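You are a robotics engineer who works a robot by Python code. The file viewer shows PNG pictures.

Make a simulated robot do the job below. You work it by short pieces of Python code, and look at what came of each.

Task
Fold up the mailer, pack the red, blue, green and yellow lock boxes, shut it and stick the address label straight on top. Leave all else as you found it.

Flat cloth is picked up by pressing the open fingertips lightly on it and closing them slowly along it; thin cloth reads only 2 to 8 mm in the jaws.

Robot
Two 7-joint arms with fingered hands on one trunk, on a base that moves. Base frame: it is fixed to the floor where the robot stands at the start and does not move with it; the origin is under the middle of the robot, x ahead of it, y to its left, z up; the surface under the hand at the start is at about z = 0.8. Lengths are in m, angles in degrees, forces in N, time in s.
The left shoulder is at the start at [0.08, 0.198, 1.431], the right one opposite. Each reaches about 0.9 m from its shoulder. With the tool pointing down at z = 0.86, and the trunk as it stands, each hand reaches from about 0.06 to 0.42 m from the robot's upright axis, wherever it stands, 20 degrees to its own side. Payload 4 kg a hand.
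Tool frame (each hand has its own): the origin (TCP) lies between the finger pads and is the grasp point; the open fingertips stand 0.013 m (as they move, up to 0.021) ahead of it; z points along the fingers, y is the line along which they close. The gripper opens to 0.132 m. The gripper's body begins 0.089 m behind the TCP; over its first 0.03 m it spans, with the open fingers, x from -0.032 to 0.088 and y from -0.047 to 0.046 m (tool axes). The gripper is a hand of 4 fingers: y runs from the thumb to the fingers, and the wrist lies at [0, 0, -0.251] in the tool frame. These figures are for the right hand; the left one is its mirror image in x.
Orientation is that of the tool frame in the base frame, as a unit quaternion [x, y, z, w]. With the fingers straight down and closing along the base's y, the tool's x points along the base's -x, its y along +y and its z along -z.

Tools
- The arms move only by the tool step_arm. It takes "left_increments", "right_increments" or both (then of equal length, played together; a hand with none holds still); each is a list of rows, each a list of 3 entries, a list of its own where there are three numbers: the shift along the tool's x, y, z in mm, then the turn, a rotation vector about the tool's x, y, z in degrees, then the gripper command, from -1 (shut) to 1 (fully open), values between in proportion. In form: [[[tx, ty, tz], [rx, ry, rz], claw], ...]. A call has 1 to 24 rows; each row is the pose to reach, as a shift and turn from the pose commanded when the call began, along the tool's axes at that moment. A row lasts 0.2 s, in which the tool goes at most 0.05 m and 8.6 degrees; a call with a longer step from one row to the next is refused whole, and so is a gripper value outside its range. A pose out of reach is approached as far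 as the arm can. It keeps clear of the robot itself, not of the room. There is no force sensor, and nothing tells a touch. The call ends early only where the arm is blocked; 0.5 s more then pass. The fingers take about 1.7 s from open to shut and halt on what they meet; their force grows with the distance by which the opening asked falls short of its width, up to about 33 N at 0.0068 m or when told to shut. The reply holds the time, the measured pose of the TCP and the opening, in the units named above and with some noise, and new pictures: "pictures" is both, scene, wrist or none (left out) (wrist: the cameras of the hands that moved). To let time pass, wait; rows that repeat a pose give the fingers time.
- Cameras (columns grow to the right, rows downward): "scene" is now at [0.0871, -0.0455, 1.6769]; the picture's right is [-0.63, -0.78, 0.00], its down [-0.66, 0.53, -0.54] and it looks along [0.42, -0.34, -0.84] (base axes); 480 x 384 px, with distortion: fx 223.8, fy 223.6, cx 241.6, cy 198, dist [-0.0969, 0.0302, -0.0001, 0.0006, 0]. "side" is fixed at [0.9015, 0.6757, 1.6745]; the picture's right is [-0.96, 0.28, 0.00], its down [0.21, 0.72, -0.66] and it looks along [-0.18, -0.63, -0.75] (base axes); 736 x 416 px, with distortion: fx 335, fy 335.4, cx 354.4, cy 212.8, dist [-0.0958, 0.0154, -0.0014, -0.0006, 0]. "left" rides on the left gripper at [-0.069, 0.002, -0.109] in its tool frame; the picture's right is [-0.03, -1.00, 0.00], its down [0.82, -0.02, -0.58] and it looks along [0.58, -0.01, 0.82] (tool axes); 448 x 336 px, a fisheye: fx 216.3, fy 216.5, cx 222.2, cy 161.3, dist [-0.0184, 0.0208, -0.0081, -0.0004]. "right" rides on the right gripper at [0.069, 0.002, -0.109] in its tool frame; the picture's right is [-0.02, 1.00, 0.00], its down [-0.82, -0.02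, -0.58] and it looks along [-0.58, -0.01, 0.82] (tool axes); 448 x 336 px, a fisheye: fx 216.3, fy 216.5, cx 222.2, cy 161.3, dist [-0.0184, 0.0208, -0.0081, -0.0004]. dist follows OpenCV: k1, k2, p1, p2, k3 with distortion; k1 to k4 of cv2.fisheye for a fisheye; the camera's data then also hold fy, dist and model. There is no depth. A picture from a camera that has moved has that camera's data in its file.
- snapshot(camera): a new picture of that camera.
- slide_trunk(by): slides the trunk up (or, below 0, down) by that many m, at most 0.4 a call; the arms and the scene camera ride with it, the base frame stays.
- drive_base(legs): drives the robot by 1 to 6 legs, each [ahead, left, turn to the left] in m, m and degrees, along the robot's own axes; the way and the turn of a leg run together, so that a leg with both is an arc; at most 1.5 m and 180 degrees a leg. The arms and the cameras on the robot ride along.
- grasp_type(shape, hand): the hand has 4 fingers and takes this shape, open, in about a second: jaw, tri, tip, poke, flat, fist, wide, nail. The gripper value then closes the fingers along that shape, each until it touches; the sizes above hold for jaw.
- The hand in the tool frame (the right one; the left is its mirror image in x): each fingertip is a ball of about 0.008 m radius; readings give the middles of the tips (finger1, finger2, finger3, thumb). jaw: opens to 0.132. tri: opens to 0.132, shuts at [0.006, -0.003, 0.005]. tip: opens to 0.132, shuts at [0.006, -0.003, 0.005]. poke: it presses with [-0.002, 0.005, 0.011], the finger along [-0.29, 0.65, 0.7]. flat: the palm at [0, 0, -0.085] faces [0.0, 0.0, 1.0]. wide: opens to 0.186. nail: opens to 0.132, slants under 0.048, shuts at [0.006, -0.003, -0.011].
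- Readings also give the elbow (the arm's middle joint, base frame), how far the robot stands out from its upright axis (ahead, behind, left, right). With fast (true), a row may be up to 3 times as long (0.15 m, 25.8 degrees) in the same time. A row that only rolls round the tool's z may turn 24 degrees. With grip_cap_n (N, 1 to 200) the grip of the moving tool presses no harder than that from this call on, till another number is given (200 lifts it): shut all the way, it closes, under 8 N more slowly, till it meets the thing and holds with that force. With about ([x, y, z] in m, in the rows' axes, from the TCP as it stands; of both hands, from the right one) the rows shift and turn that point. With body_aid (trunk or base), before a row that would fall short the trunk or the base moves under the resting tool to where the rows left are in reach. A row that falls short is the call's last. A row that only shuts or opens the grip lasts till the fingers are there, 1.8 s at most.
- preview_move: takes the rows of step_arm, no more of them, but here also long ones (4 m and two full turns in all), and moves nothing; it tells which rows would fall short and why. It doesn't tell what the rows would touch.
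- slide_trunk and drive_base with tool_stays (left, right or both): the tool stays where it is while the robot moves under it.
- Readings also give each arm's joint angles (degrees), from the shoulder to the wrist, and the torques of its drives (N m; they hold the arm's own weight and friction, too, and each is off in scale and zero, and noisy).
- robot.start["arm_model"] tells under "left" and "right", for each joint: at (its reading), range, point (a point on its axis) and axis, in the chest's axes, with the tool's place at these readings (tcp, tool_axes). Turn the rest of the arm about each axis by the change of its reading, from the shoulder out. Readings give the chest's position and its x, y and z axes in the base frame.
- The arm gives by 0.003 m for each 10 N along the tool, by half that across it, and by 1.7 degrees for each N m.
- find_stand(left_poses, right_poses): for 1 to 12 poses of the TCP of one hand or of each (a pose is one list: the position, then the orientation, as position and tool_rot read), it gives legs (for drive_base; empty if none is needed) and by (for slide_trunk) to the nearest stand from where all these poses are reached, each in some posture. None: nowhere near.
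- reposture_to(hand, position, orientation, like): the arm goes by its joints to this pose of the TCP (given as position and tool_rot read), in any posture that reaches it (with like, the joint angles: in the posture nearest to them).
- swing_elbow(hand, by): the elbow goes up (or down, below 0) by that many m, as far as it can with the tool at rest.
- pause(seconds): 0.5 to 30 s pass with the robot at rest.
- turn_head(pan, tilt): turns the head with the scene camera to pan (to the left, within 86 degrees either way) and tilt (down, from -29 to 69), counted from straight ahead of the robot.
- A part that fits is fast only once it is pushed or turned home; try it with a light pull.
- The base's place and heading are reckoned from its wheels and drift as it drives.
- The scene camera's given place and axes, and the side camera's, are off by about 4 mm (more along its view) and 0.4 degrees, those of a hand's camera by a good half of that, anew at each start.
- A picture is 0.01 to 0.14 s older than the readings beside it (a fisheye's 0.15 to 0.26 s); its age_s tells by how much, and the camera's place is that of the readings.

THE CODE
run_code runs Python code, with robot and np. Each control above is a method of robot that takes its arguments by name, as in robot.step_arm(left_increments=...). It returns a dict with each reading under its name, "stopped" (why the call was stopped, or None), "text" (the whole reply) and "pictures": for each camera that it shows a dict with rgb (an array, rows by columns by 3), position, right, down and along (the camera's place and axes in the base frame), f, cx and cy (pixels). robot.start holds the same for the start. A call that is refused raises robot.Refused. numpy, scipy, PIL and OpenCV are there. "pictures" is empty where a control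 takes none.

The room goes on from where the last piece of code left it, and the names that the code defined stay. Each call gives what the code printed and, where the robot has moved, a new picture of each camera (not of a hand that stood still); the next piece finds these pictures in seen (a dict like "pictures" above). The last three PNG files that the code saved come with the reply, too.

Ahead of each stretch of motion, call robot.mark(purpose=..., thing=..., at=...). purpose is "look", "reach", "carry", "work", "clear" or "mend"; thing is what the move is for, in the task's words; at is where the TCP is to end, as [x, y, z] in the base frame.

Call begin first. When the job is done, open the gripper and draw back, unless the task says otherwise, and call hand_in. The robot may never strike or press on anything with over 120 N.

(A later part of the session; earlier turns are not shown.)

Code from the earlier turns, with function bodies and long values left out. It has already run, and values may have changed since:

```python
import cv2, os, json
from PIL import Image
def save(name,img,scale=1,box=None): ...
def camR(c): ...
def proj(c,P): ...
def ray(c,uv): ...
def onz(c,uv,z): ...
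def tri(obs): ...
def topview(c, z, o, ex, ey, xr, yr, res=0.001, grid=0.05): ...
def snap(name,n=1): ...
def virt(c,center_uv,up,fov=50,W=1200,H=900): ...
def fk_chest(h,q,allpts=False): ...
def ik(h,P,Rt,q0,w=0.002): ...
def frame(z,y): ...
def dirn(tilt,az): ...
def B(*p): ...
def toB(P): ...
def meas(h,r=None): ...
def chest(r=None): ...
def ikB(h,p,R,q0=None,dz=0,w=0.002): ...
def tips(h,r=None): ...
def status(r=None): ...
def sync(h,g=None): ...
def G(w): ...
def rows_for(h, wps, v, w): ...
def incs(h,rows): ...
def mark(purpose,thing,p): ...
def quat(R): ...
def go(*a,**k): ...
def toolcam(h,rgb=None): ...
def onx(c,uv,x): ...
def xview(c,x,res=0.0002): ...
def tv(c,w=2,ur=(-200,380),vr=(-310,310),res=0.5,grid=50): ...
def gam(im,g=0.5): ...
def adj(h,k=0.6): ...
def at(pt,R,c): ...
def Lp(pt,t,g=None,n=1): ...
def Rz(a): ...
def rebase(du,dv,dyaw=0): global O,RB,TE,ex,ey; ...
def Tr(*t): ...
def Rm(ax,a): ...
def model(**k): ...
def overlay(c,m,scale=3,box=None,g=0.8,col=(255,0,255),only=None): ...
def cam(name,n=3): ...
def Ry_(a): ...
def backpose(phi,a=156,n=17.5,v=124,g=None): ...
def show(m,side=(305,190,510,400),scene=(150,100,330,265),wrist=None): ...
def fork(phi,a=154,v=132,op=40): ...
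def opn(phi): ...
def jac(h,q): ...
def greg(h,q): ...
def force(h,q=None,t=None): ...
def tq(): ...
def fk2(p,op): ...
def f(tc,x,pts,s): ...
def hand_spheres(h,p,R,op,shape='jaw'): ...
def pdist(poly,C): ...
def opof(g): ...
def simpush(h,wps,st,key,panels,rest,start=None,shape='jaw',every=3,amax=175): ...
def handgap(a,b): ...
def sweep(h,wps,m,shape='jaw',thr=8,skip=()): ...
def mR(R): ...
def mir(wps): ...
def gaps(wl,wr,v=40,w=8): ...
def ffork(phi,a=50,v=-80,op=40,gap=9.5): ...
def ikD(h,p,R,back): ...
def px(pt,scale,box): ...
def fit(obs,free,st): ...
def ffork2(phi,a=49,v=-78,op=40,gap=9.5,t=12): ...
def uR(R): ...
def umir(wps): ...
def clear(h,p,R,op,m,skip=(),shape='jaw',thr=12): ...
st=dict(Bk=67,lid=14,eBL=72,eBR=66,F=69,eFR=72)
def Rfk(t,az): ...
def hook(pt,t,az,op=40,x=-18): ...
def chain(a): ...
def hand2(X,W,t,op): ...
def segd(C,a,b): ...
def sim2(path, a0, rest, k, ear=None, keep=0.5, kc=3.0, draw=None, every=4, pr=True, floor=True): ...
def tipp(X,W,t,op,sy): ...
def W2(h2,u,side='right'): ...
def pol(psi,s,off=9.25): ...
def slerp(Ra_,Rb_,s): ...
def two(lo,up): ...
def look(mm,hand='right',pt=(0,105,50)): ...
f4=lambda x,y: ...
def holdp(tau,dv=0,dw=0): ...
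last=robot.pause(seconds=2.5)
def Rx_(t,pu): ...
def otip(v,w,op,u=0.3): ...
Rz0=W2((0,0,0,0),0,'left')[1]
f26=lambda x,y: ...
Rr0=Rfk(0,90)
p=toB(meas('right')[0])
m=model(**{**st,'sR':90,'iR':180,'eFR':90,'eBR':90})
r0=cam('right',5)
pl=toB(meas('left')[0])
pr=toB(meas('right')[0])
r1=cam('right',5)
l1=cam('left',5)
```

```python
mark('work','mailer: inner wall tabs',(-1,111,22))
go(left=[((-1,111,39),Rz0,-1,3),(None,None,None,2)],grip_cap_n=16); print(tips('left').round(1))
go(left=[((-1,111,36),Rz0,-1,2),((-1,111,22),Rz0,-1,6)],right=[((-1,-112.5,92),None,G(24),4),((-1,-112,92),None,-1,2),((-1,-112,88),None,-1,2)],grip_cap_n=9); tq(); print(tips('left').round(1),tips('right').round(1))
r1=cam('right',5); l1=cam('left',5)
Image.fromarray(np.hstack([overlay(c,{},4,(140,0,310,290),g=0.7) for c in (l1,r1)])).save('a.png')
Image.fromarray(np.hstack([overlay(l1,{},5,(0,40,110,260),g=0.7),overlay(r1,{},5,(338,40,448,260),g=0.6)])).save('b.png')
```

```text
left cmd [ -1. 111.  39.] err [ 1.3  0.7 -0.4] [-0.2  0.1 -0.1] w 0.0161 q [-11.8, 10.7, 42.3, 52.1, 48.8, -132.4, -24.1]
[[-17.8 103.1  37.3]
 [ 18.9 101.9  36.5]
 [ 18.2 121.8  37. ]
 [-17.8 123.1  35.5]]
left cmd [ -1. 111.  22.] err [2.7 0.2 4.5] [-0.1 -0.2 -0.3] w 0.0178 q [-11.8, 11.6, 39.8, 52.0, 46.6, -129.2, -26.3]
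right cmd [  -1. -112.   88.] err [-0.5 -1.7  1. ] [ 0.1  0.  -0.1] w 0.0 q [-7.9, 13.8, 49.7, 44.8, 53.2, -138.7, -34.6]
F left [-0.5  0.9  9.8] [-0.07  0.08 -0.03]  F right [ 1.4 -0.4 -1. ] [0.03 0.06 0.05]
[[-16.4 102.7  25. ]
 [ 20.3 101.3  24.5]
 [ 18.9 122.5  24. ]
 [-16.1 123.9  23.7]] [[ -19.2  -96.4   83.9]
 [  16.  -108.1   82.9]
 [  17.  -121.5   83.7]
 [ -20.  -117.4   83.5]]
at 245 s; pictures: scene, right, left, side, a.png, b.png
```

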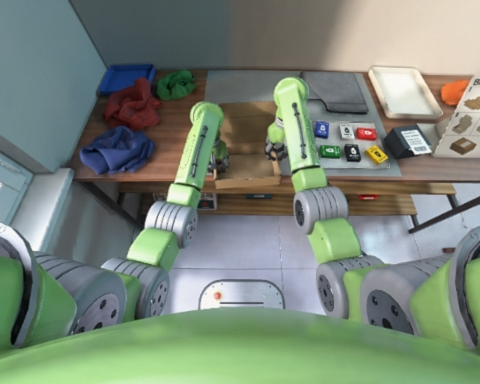

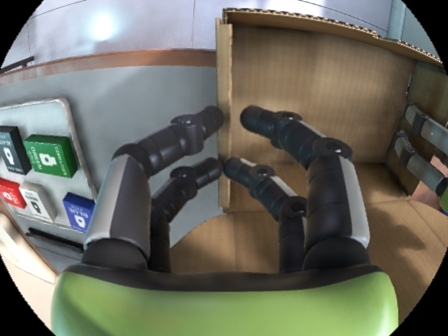

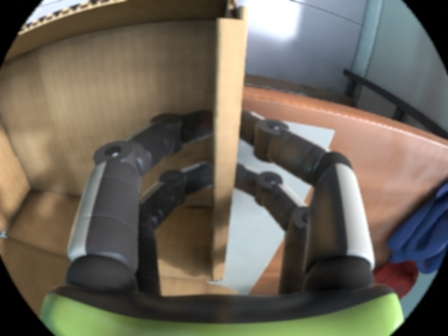

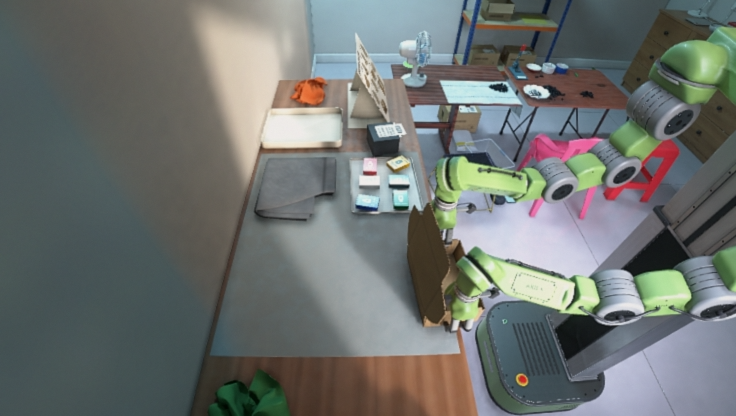

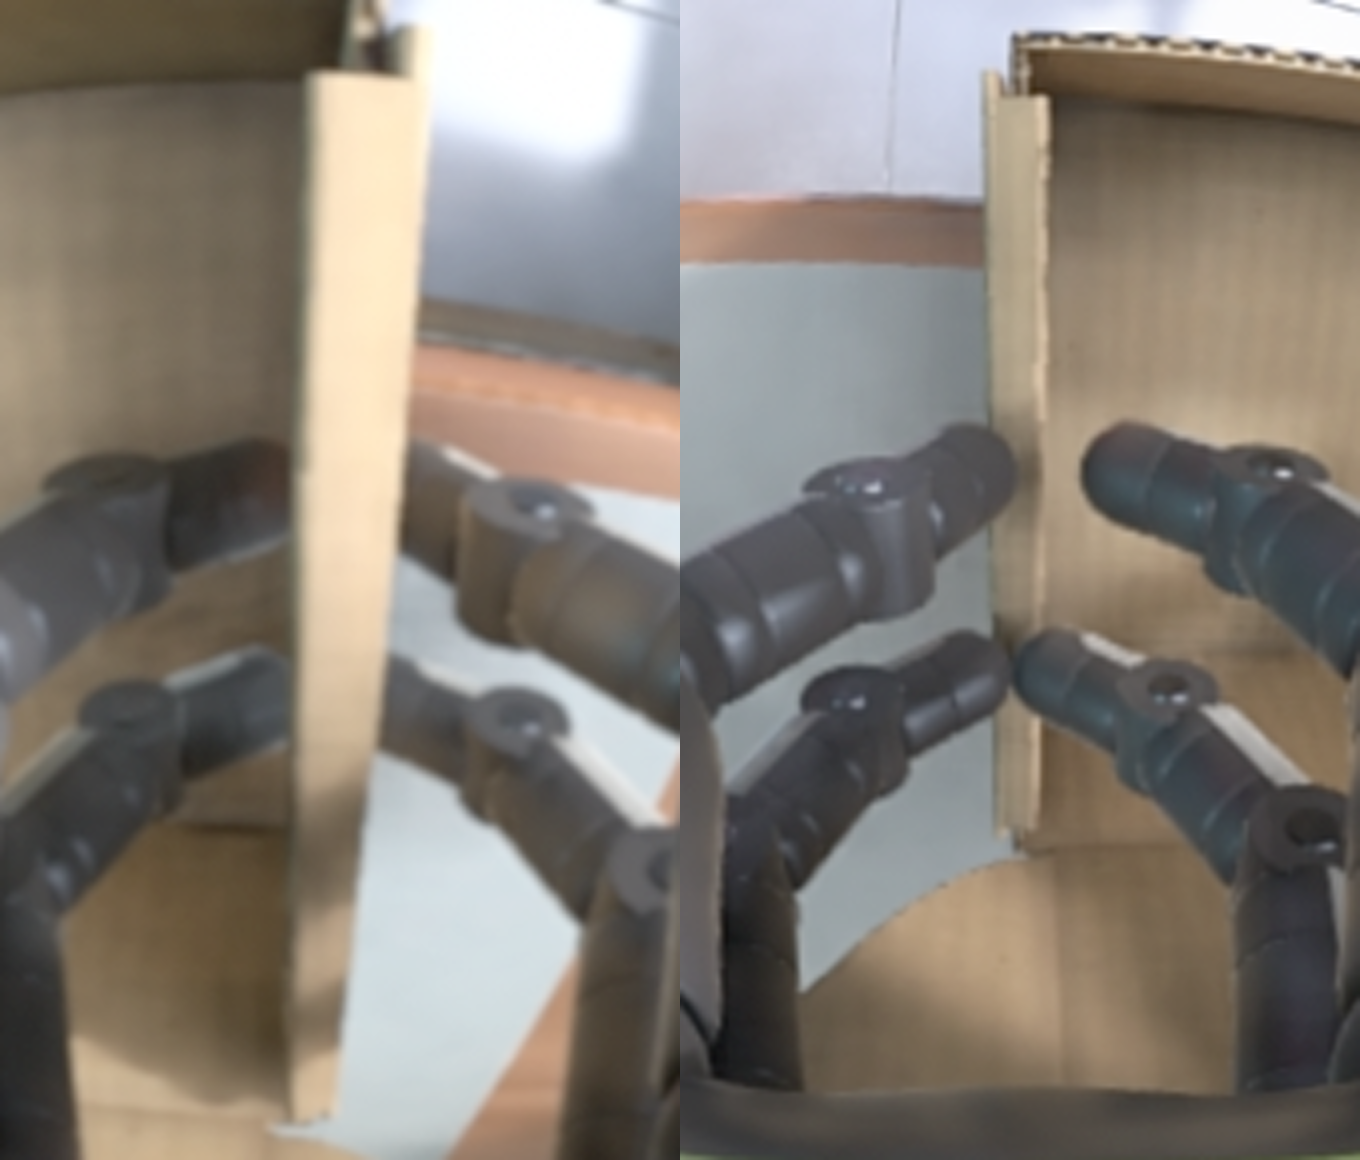

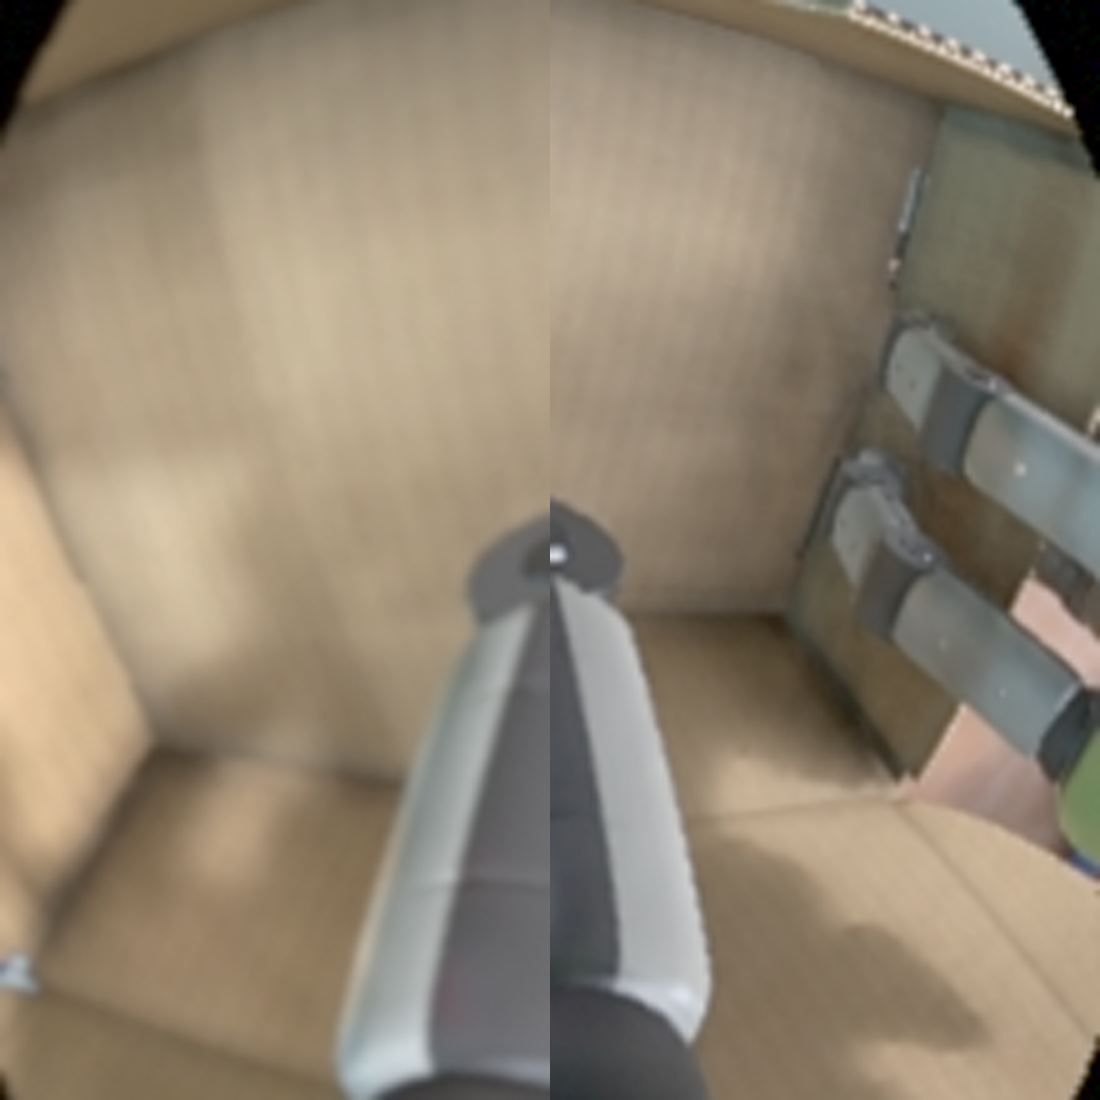

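```python
import inspect
st.update(sR=90,iR=180,eFR=90,eBR=90)
print(st)
status()
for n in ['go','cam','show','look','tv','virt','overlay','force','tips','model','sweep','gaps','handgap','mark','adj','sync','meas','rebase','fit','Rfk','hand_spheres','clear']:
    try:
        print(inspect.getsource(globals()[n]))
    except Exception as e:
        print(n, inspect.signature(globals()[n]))
```

```text
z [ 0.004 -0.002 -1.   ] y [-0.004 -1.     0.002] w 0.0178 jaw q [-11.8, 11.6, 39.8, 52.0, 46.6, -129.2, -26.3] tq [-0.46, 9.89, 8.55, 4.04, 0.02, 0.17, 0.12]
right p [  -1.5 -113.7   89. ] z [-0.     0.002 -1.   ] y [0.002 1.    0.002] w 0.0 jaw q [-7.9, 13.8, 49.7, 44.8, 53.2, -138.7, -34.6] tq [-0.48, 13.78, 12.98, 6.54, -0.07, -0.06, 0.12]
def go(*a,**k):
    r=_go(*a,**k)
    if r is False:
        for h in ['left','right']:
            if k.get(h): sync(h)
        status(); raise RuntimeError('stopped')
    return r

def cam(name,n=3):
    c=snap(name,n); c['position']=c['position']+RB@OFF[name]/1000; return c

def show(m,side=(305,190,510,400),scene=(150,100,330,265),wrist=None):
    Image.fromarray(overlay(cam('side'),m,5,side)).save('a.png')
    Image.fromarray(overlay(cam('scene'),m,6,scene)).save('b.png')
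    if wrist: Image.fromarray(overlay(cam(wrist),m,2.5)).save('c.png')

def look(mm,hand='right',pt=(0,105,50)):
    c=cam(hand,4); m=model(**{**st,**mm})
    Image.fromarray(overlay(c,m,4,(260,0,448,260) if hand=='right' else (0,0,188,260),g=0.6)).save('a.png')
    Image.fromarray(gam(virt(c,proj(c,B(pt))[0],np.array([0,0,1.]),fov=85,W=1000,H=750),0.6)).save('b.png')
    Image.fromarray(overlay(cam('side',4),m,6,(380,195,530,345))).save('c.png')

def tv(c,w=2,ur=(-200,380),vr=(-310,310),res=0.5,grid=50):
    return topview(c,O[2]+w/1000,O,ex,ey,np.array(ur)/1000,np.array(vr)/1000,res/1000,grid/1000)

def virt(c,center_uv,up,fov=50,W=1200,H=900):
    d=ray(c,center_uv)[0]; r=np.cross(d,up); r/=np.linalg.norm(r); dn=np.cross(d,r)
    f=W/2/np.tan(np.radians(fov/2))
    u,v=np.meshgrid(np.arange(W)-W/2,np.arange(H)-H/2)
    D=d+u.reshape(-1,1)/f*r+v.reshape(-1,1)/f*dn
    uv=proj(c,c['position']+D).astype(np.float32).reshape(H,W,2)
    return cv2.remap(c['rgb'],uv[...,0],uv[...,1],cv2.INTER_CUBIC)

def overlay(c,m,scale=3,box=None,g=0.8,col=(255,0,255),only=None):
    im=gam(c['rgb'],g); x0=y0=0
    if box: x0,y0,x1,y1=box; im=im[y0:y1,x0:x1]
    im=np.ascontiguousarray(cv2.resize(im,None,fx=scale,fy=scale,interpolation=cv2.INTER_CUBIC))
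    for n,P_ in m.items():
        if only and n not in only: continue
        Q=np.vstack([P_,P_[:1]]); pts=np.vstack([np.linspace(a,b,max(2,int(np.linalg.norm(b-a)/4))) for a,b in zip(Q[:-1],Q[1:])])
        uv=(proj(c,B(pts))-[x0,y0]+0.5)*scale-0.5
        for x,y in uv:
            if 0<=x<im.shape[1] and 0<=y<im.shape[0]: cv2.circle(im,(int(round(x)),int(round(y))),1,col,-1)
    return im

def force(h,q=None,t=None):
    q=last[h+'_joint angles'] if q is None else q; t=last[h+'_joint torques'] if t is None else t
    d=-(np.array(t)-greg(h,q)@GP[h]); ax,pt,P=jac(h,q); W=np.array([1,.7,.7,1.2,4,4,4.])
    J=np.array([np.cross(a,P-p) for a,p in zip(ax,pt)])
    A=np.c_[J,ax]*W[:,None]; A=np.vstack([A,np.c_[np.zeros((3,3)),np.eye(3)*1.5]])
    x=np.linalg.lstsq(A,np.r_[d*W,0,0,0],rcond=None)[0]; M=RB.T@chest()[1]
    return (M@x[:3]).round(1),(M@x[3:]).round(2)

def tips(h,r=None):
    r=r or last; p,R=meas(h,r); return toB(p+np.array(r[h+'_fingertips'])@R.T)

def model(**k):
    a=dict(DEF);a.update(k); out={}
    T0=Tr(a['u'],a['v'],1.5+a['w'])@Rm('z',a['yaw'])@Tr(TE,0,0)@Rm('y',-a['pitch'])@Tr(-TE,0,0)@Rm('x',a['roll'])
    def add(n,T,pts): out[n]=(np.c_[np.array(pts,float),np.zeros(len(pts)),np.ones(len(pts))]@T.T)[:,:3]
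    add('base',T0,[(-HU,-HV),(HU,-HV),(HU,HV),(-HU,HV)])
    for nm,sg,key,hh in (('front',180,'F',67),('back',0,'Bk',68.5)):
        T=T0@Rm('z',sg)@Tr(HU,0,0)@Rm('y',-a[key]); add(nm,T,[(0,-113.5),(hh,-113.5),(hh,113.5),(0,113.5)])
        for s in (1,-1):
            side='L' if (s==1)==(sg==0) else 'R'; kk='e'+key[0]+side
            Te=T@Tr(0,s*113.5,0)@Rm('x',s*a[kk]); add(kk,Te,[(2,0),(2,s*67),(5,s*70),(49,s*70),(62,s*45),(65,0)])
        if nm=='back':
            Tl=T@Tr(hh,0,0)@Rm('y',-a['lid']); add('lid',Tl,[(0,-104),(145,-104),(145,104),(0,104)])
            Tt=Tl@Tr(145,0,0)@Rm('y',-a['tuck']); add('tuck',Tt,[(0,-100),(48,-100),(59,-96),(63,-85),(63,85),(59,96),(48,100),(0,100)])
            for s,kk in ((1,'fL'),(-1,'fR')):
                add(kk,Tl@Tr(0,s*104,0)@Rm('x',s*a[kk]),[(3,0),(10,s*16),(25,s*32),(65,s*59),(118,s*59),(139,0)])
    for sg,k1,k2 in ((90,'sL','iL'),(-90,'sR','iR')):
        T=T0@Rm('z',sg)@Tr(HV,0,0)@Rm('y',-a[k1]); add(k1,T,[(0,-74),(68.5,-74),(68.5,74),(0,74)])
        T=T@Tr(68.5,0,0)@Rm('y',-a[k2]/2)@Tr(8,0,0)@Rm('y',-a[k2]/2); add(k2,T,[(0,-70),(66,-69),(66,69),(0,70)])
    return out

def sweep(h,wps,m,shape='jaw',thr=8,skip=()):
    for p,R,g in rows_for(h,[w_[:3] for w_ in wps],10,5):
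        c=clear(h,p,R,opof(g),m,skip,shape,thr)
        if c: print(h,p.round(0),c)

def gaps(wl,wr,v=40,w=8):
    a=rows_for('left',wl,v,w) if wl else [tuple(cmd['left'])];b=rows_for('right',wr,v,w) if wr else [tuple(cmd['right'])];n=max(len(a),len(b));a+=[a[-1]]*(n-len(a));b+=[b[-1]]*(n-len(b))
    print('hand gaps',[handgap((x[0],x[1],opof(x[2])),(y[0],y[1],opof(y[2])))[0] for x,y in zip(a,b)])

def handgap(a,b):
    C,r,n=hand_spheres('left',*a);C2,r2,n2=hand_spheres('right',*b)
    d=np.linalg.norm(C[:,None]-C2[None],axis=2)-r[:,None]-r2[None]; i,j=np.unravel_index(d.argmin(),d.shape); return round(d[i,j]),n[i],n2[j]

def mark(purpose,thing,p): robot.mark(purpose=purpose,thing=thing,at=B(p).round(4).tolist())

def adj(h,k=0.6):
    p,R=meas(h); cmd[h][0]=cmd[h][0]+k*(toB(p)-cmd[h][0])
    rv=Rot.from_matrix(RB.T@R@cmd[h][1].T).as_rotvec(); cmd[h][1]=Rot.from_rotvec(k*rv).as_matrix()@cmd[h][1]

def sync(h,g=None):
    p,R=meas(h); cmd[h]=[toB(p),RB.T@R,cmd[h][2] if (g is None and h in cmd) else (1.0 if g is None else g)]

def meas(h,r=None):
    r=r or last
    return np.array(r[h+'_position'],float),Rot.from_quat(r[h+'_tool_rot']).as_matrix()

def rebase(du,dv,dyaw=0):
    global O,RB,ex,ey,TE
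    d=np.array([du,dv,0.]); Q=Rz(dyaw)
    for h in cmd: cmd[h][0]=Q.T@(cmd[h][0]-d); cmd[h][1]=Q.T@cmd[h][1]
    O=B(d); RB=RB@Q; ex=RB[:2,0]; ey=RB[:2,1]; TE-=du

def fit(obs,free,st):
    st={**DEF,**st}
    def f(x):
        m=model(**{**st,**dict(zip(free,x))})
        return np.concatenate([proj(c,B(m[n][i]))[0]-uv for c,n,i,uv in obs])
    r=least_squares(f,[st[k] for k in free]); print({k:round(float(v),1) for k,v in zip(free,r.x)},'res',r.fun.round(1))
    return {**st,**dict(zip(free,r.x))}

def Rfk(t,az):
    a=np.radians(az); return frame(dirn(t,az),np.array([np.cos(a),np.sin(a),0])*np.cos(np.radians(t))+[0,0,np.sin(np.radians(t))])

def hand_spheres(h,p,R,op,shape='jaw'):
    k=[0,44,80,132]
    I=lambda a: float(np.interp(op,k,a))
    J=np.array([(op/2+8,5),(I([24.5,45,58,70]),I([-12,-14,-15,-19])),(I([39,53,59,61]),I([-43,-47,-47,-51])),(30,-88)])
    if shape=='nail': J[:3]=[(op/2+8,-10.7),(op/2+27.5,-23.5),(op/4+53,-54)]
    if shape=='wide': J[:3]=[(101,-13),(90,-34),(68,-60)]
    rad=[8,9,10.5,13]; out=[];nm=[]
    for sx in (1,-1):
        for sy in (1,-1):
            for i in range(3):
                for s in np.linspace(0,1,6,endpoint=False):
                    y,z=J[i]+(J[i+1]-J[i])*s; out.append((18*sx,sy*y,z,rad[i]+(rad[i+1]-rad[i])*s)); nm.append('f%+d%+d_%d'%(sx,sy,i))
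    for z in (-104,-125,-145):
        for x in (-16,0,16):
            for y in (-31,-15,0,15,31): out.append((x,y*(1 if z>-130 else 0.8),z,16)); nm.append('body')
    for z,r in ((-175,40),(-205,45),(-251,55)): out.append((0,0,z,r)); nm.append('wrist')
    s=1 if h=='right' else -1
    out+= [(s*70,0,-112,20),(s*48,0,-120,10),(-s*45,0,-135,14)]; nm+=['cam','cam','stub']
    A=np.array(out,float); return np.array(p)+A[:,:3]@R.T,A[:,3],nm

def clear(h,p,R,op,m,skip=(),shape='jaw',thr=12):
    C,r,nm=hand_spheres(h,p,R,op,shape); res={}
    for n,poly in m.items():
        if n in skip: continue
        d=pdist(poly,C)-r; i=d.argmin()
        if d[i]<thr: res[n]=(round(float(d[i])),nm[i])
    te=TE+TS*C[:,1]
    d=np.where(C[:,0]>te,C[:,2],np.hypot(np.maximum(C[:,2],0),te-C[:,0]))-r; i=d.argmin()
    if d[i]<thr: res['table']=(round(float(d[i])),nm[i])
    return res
at 245 s; pictures: none, as the robot has not moved
```

```python
c=cam('right',5)
Image.fromarray(gam(virt(c,proj(c,B((0,105,25)))[0],np.array([0,0,1.]),fov=60,W=1200,H=900),0.6)).save('a.png')
cs=cam('side',4)
Image.fromarray(gam(cv2.resize(cs['rgb'][170:416,230:600],None,fx=4,fy=4,interpolation=cv2.INTER_CUBIC),0.8)).save('b.png')
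ch=cam('scene',4)
Image.fromarray(gam(cv2.resize(ch['rgb'],None,fx=3,fy=3,interpolation=cv2.INTER_CUBIC),0.8)).save('c.png')
print(tips('left').round(1)); print(tips('right').round(1)); print(force('left'),force('right'))
```

```text
[[-16.4 102.7  25. ]
 [ 20.3 101.3  24.5]
 [ 18.9 122.5  24. ]
 [-16.1 123.9  23.7]]
[[ -19.2  -96.4   83.9]
 [  16.  -108.1   82.9]
 [  17.  -121.5   83.7]
 [ -20.  -117.4   83.5]]
(array([-0.5,  0.9,  9.8]), array([-0.07,  0.08, -0.03])) (array([ 1.4, -0.4, -1. ]), array([0.03, 0.06, 0.05]))
at 245 s; pictures: a.png, b.png, c.png
```

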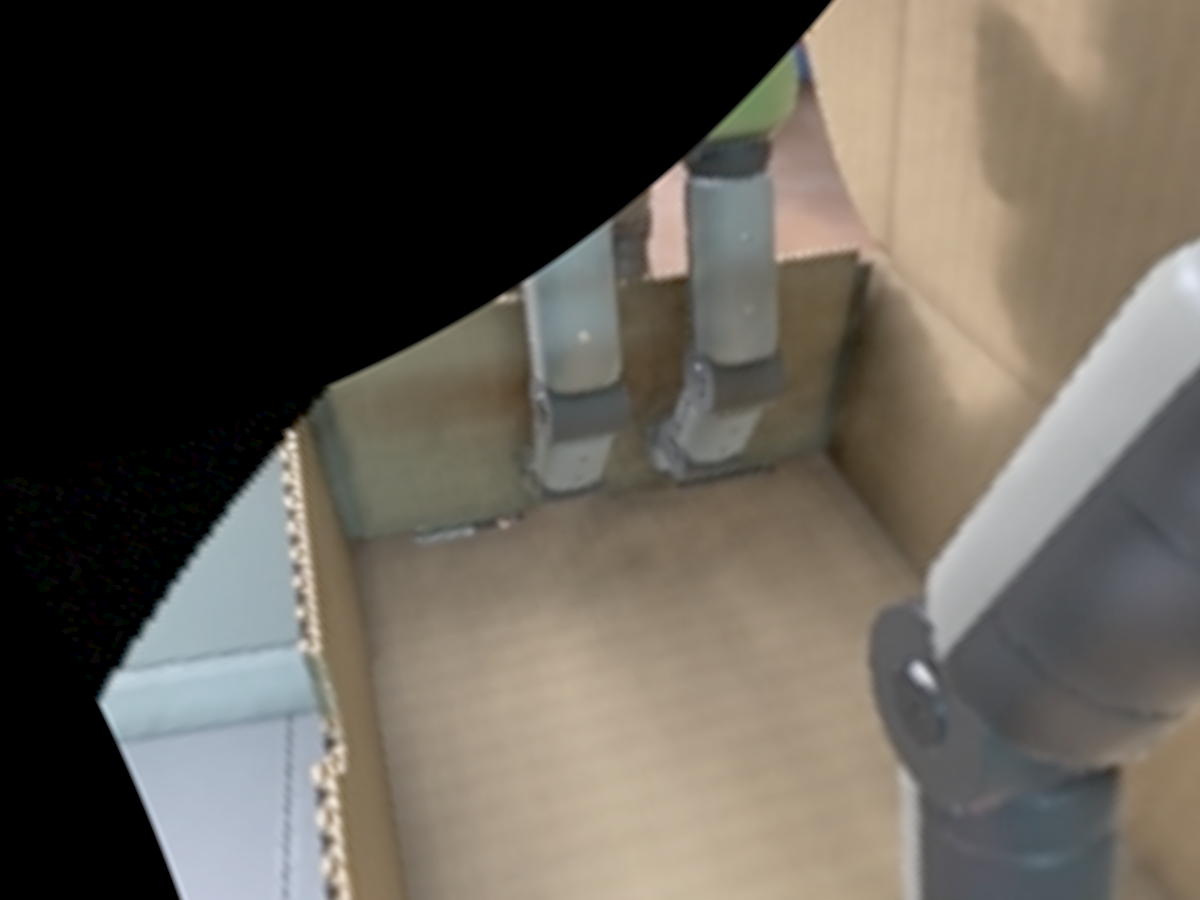

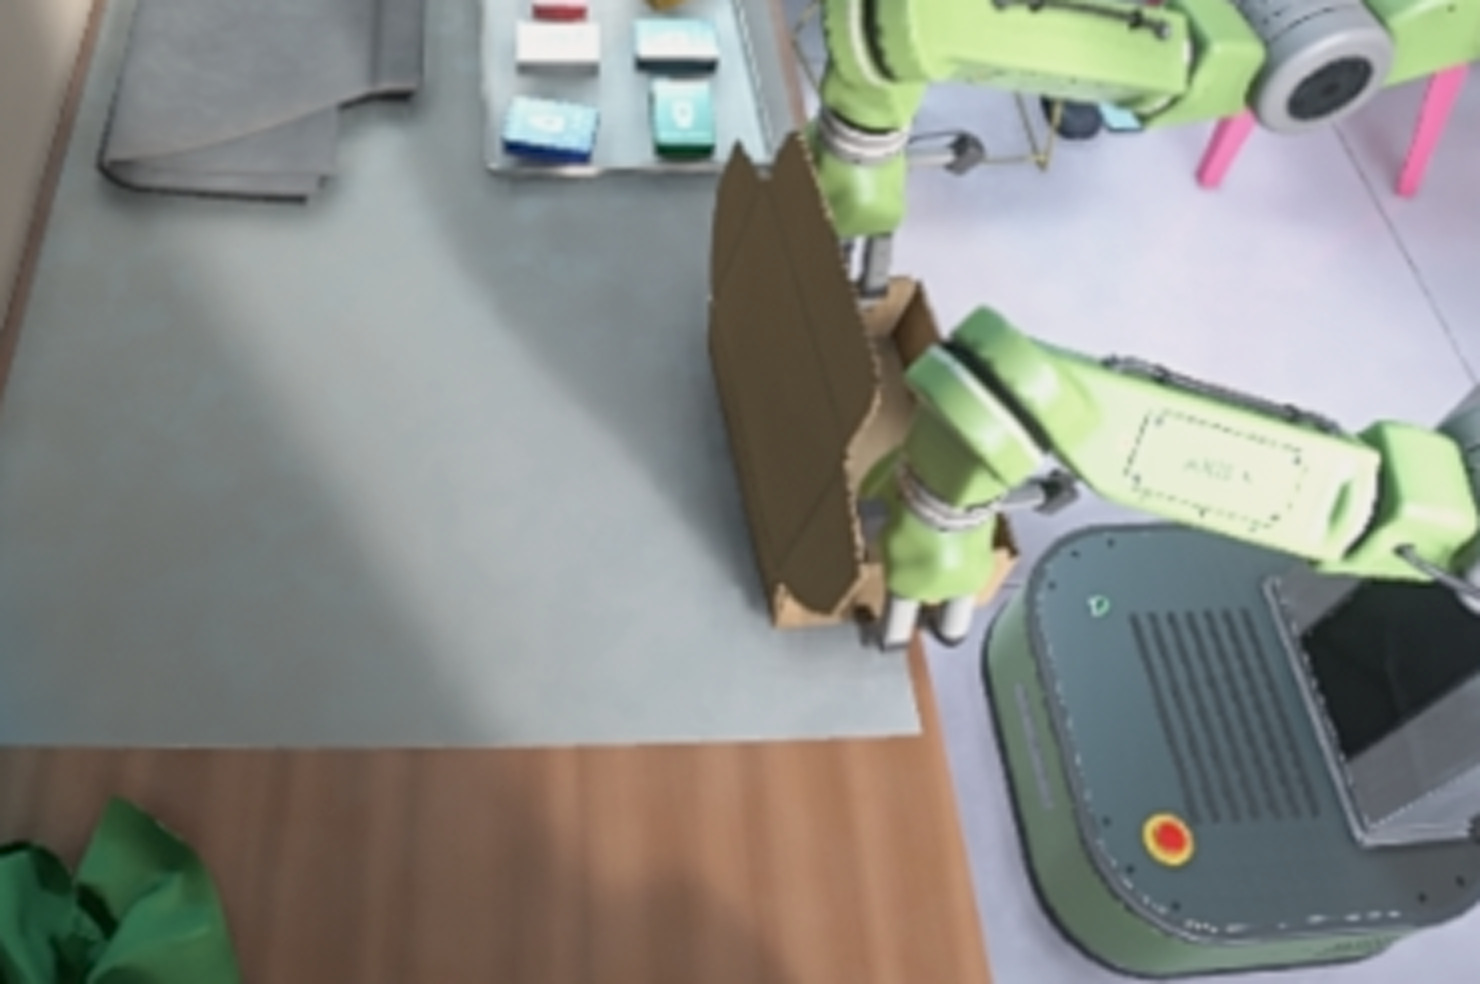

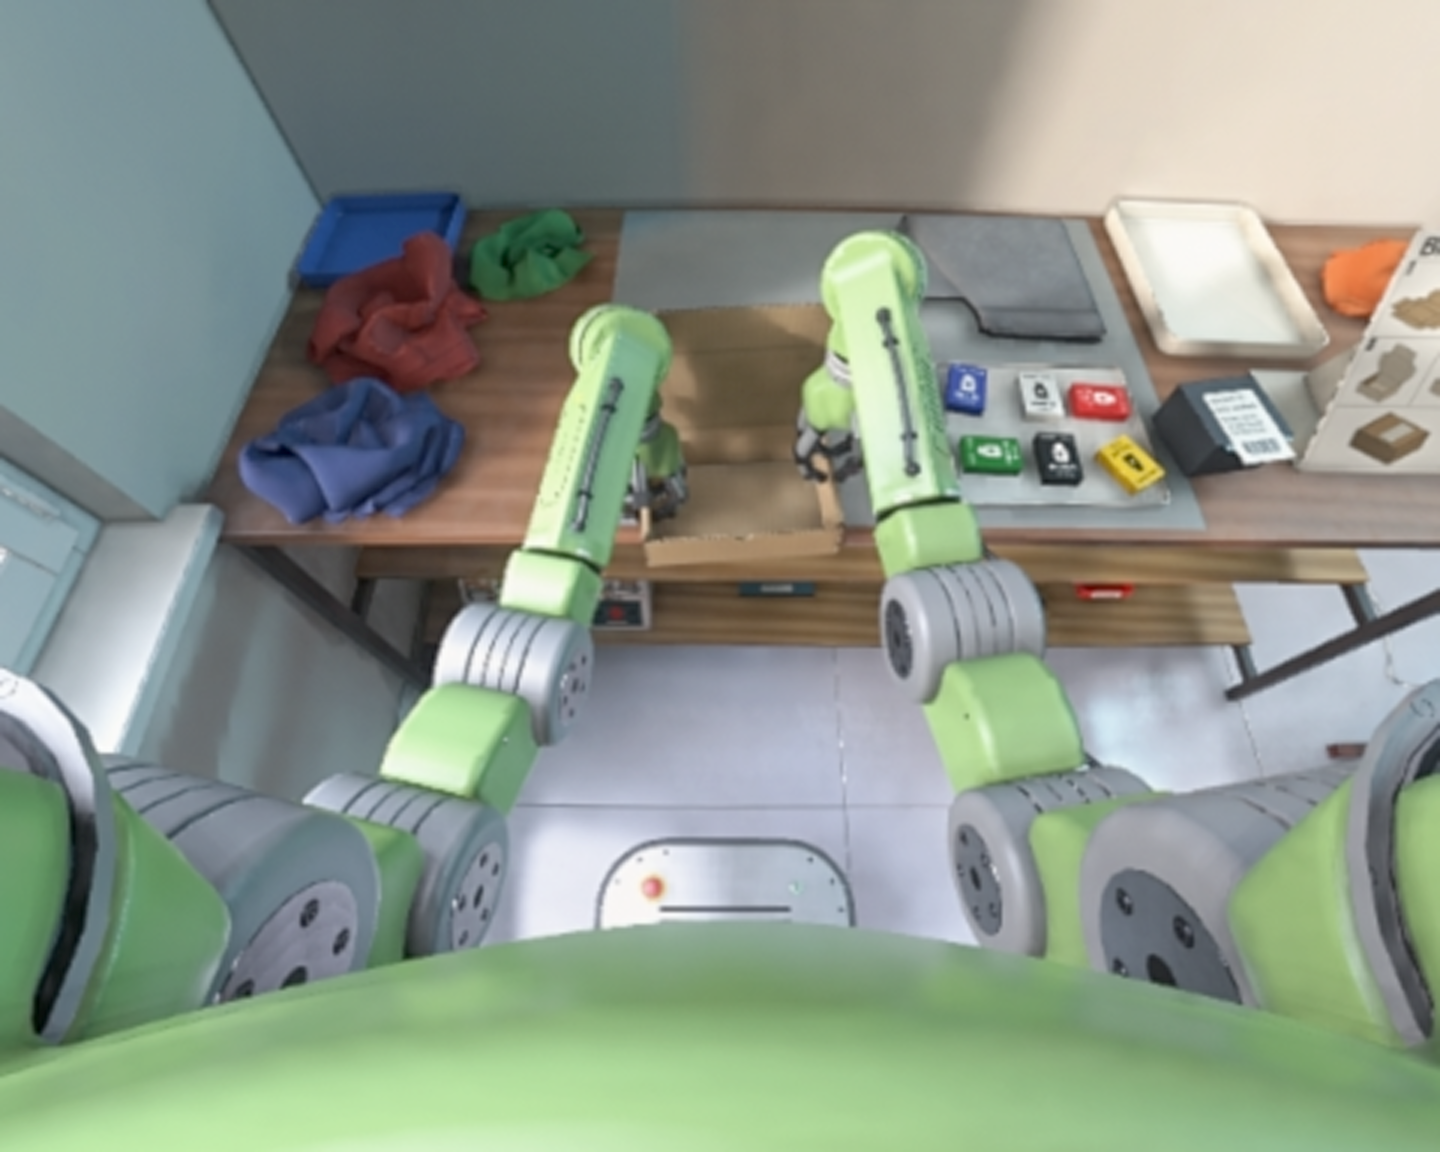

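```python
print(last['text'][:1500])
def wallview(c,v=109,ur=(-90,90),wr=(-15,90),s=7,flip=False):
    U,W=np.meshgrid(np.arange(ur[0],ur[1],1/s),np.arange(wr[1],wr[0],-1/s))
    P=np.c_[U.ravel(),np.full(U.size,v),W.ravel()]
    uv=proj(c,B(P)).astype(np.float32).reshape(*U.shape,2)
    im=np.ascontiguousarray(gam(cv2.remap(c['rgb'],uv[...,0],uv[...,1],cv2.INTER_CUBIC),0.6))
    for w_ in range(0,int(wr[1]),10):
        y=int((wr[1]-w_)*s); cv2.line(im,(0,y),(25,y),(255,0,255),1); cv2.line(im,(im.shape[1]-25,y),(im.shape[1],y),(255,0,255),1); cv2.putText(im,str(w_),(28,y+4),0,0.45,(255,0,255),1)
        for u_ in range(-80,81,20): cv2.circle(im,(int((u_-ur[0])*s),y),1,(255,0,255),-1)
    return im
c0=cam('right',8)
Image.fromarray(wallview(c0)).save('a.png')
cl=cam('left',8)
Image.fromarray(wallview(cl,-107)).save('b.png')
Image.fromarray(gam(cv2.resize(cl['rgb'],None,fx=3,fy=3,interpolation=cv2.INTER_CUBIC),0.6)).save('c.png')
```

```text
time: 245.4
left_position: [0.5479, 0.3971, 0.8265]
left_tool_rot: [0.996, -0.085, 0.002, 0.001]
left_grip_width: 0.0178
left_shape: jaw
left_fingertips: [[-0.018, 0.0086, 0.0014], [0.0187, 0.0098, 0.0021], [0.0172, -0.0114, 0.0026], [-0.0178, -0.0126, 0.0027]]
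left_joint angles: [-11.8, 11.6, 39.8, 52.0, 46.6, -129.2, -26.3]
left_joint torques: [-0.46, 9.89, 8.55, 4.04, 0.02, 0.17, 0.12]
left_elbow: [0.2731, 0.5394, 1.0466]
right_position: [0.5077, 0.1758, 0.889]
right_tool_rot: [0.084, 0.996, 0.001, 0.0]
right_grip_width: 0.0
right_shape: jaw
right_fingertips: [[0.0178, 0.0172, 0.0051], [-0.0174, 0.0056, 0.0061], [-0.0185, -0.0078, 0.0053], [0.0185, -0.0038, 0.0055]]
right_joint angles: [-7.9, 13.8, 49.7, 44.8, 53.2, -138.7, -34.6]
right_joint torques: [-0.48, 13.78, 12.98, 6.54, -0.07, -0.06, 0.12]
right_elbow: [0.2041, 0.2142, 1.0802]
left joints allow a turn about the tool's z of: [150.0, -210.0]
right joints allow a turn about the tool's z of: [220.0, -150.0]
trunk travel left (down, up): [-0.695, 0.145]
robot x, y, heading: [-0.0238, 0.4541, -15.5]
stands out: [0.644, 0.275, 0.278, 0.275]
chest position: [-0.0208, 0.4515, 1.2851]
chest axes: [[0.9649, -0.2626, -0.0017], [0.2626, 0.9649, 0.0001], [0.0016, -0.0006, 1.0]]
head pan, tilt: [0.1, 64.0]
at 245 s; pictures: a.png, b.png, c.png
```

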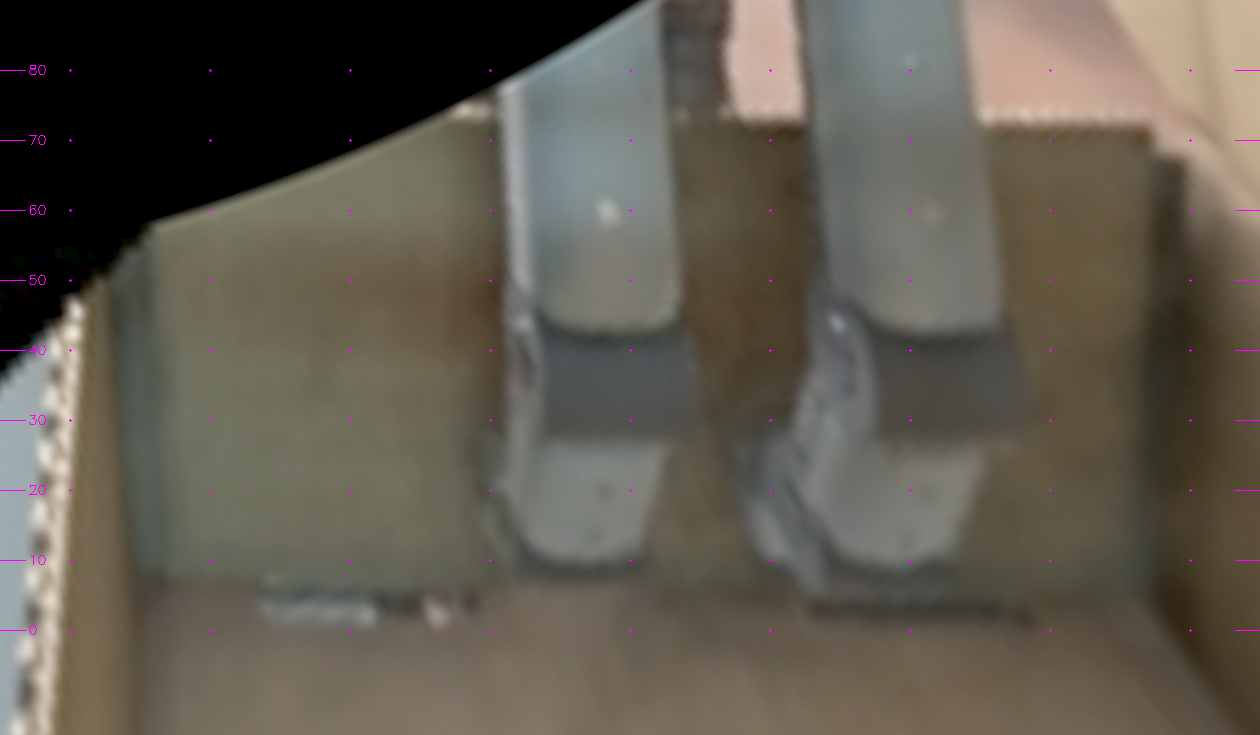

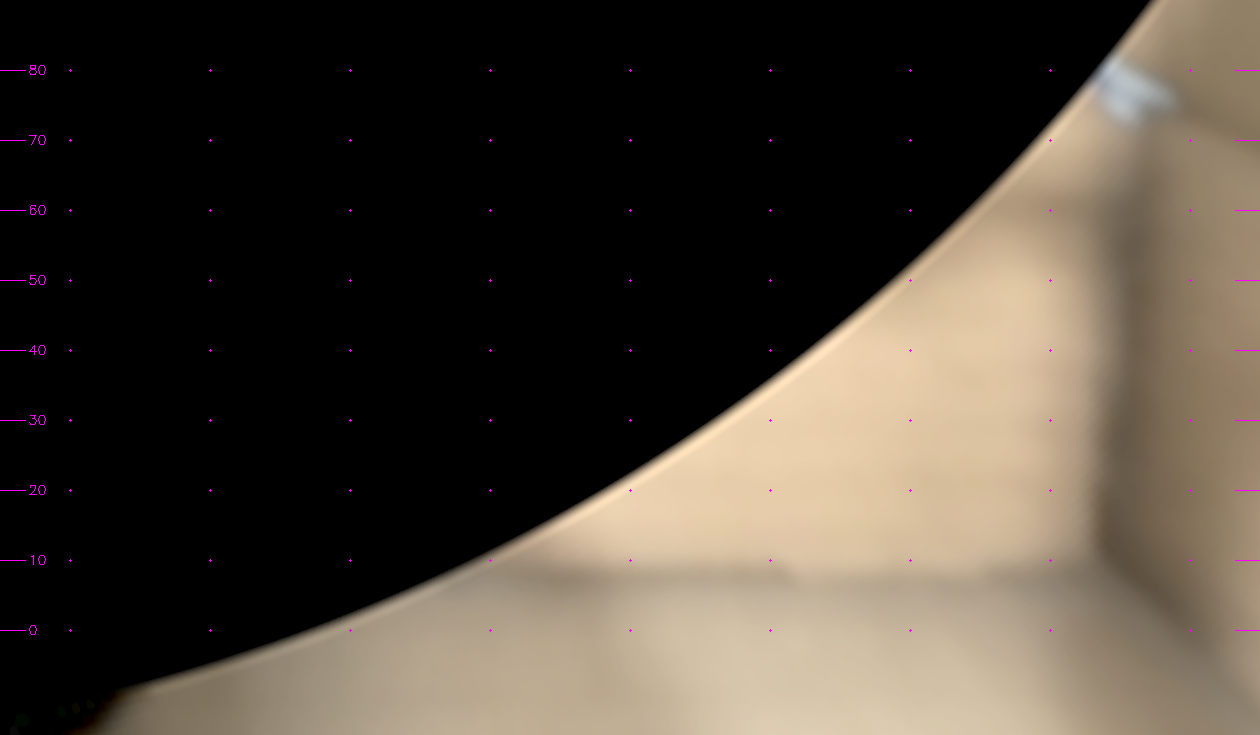

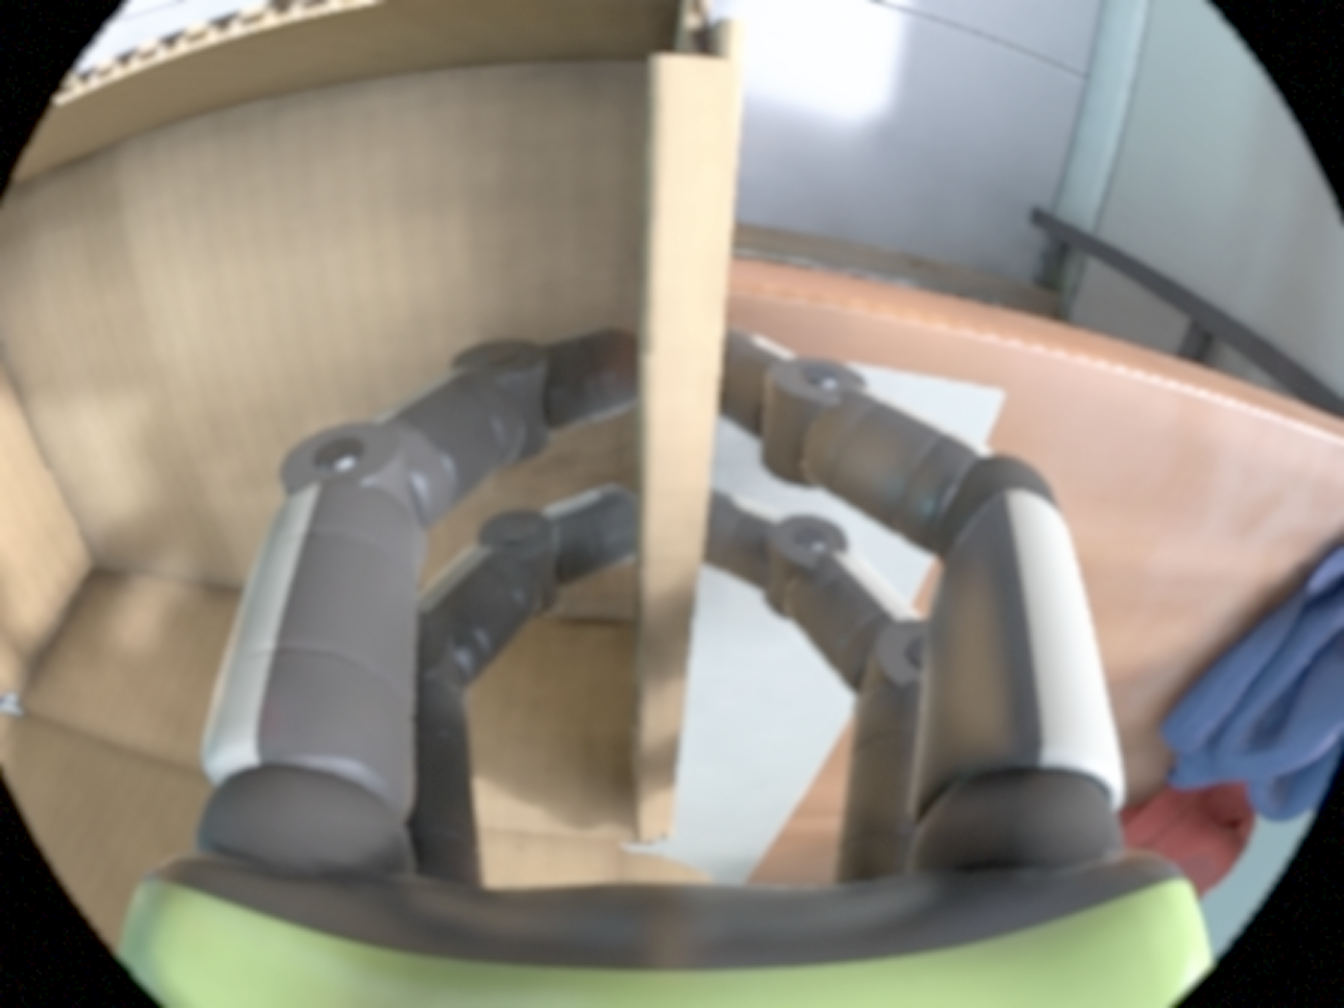

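```python
mark('work','mailer side walls (tabs into slots)',(-1,111,20))
go(right=[((-1,-112,78),None,-1,3)],v=10,grip_cap_n=20)
print(force('right'),tips('right').round(1))
go(left=[((-1,111.5,21),None,G(9.5),2),((-1,111.5,18),None,G(9.5),3)],v=5)
print(force('left'),tips('left').round(1))
c1=cam('right',8)
Image.fromarray(wallview(c1)).save('a.png')
cl=cam('left',4)
Image.fromarray(gam(cv2.resize(cl['rgb'],None,fx=3,fy=3,interpolation=cv2.INTER_CUBIC),0.6)).save('c.png')
```

```text
right cmd [  -1. -112.   78.] err [-0.2  0.4  6.5] [ 0.1 -0.3 -0. ] w 0.0 q [-8.0, 14.0, 48.5, 45.3, 52.1, -137.3, -35.6]
(array([-3.9,  0.6,  9.6]), array([ 0.02, -0.14,  0.02])) [[ -19.6 -100.1   80.9]
 [  17.1 -108.2   79.5]
 [  16.8 -119.6   79.6]
 [ -20.1 -112.6   81.8]]
left cmd [ -1.  111.5  18. ] err [ 2.4 -1.2  5.5] [-0.4 -0.4 -0.4] w 0.0176 q [-11.7, 11.9, 39.0, 51.9, 46.0, -128.2, -27.0]
(array([ 0.7, -1.4,  9.9]), array([-0.04,  0.  ,  0.  ])) [[-16.5 101.5  21.2]
 [ 20.1 100.3  21.6]
 [ 18.7 121.5  20.9]
 [-16.3 123.   20.6]]
at 248 s; pictures: scene, right, left, side, a.png, c.png
```

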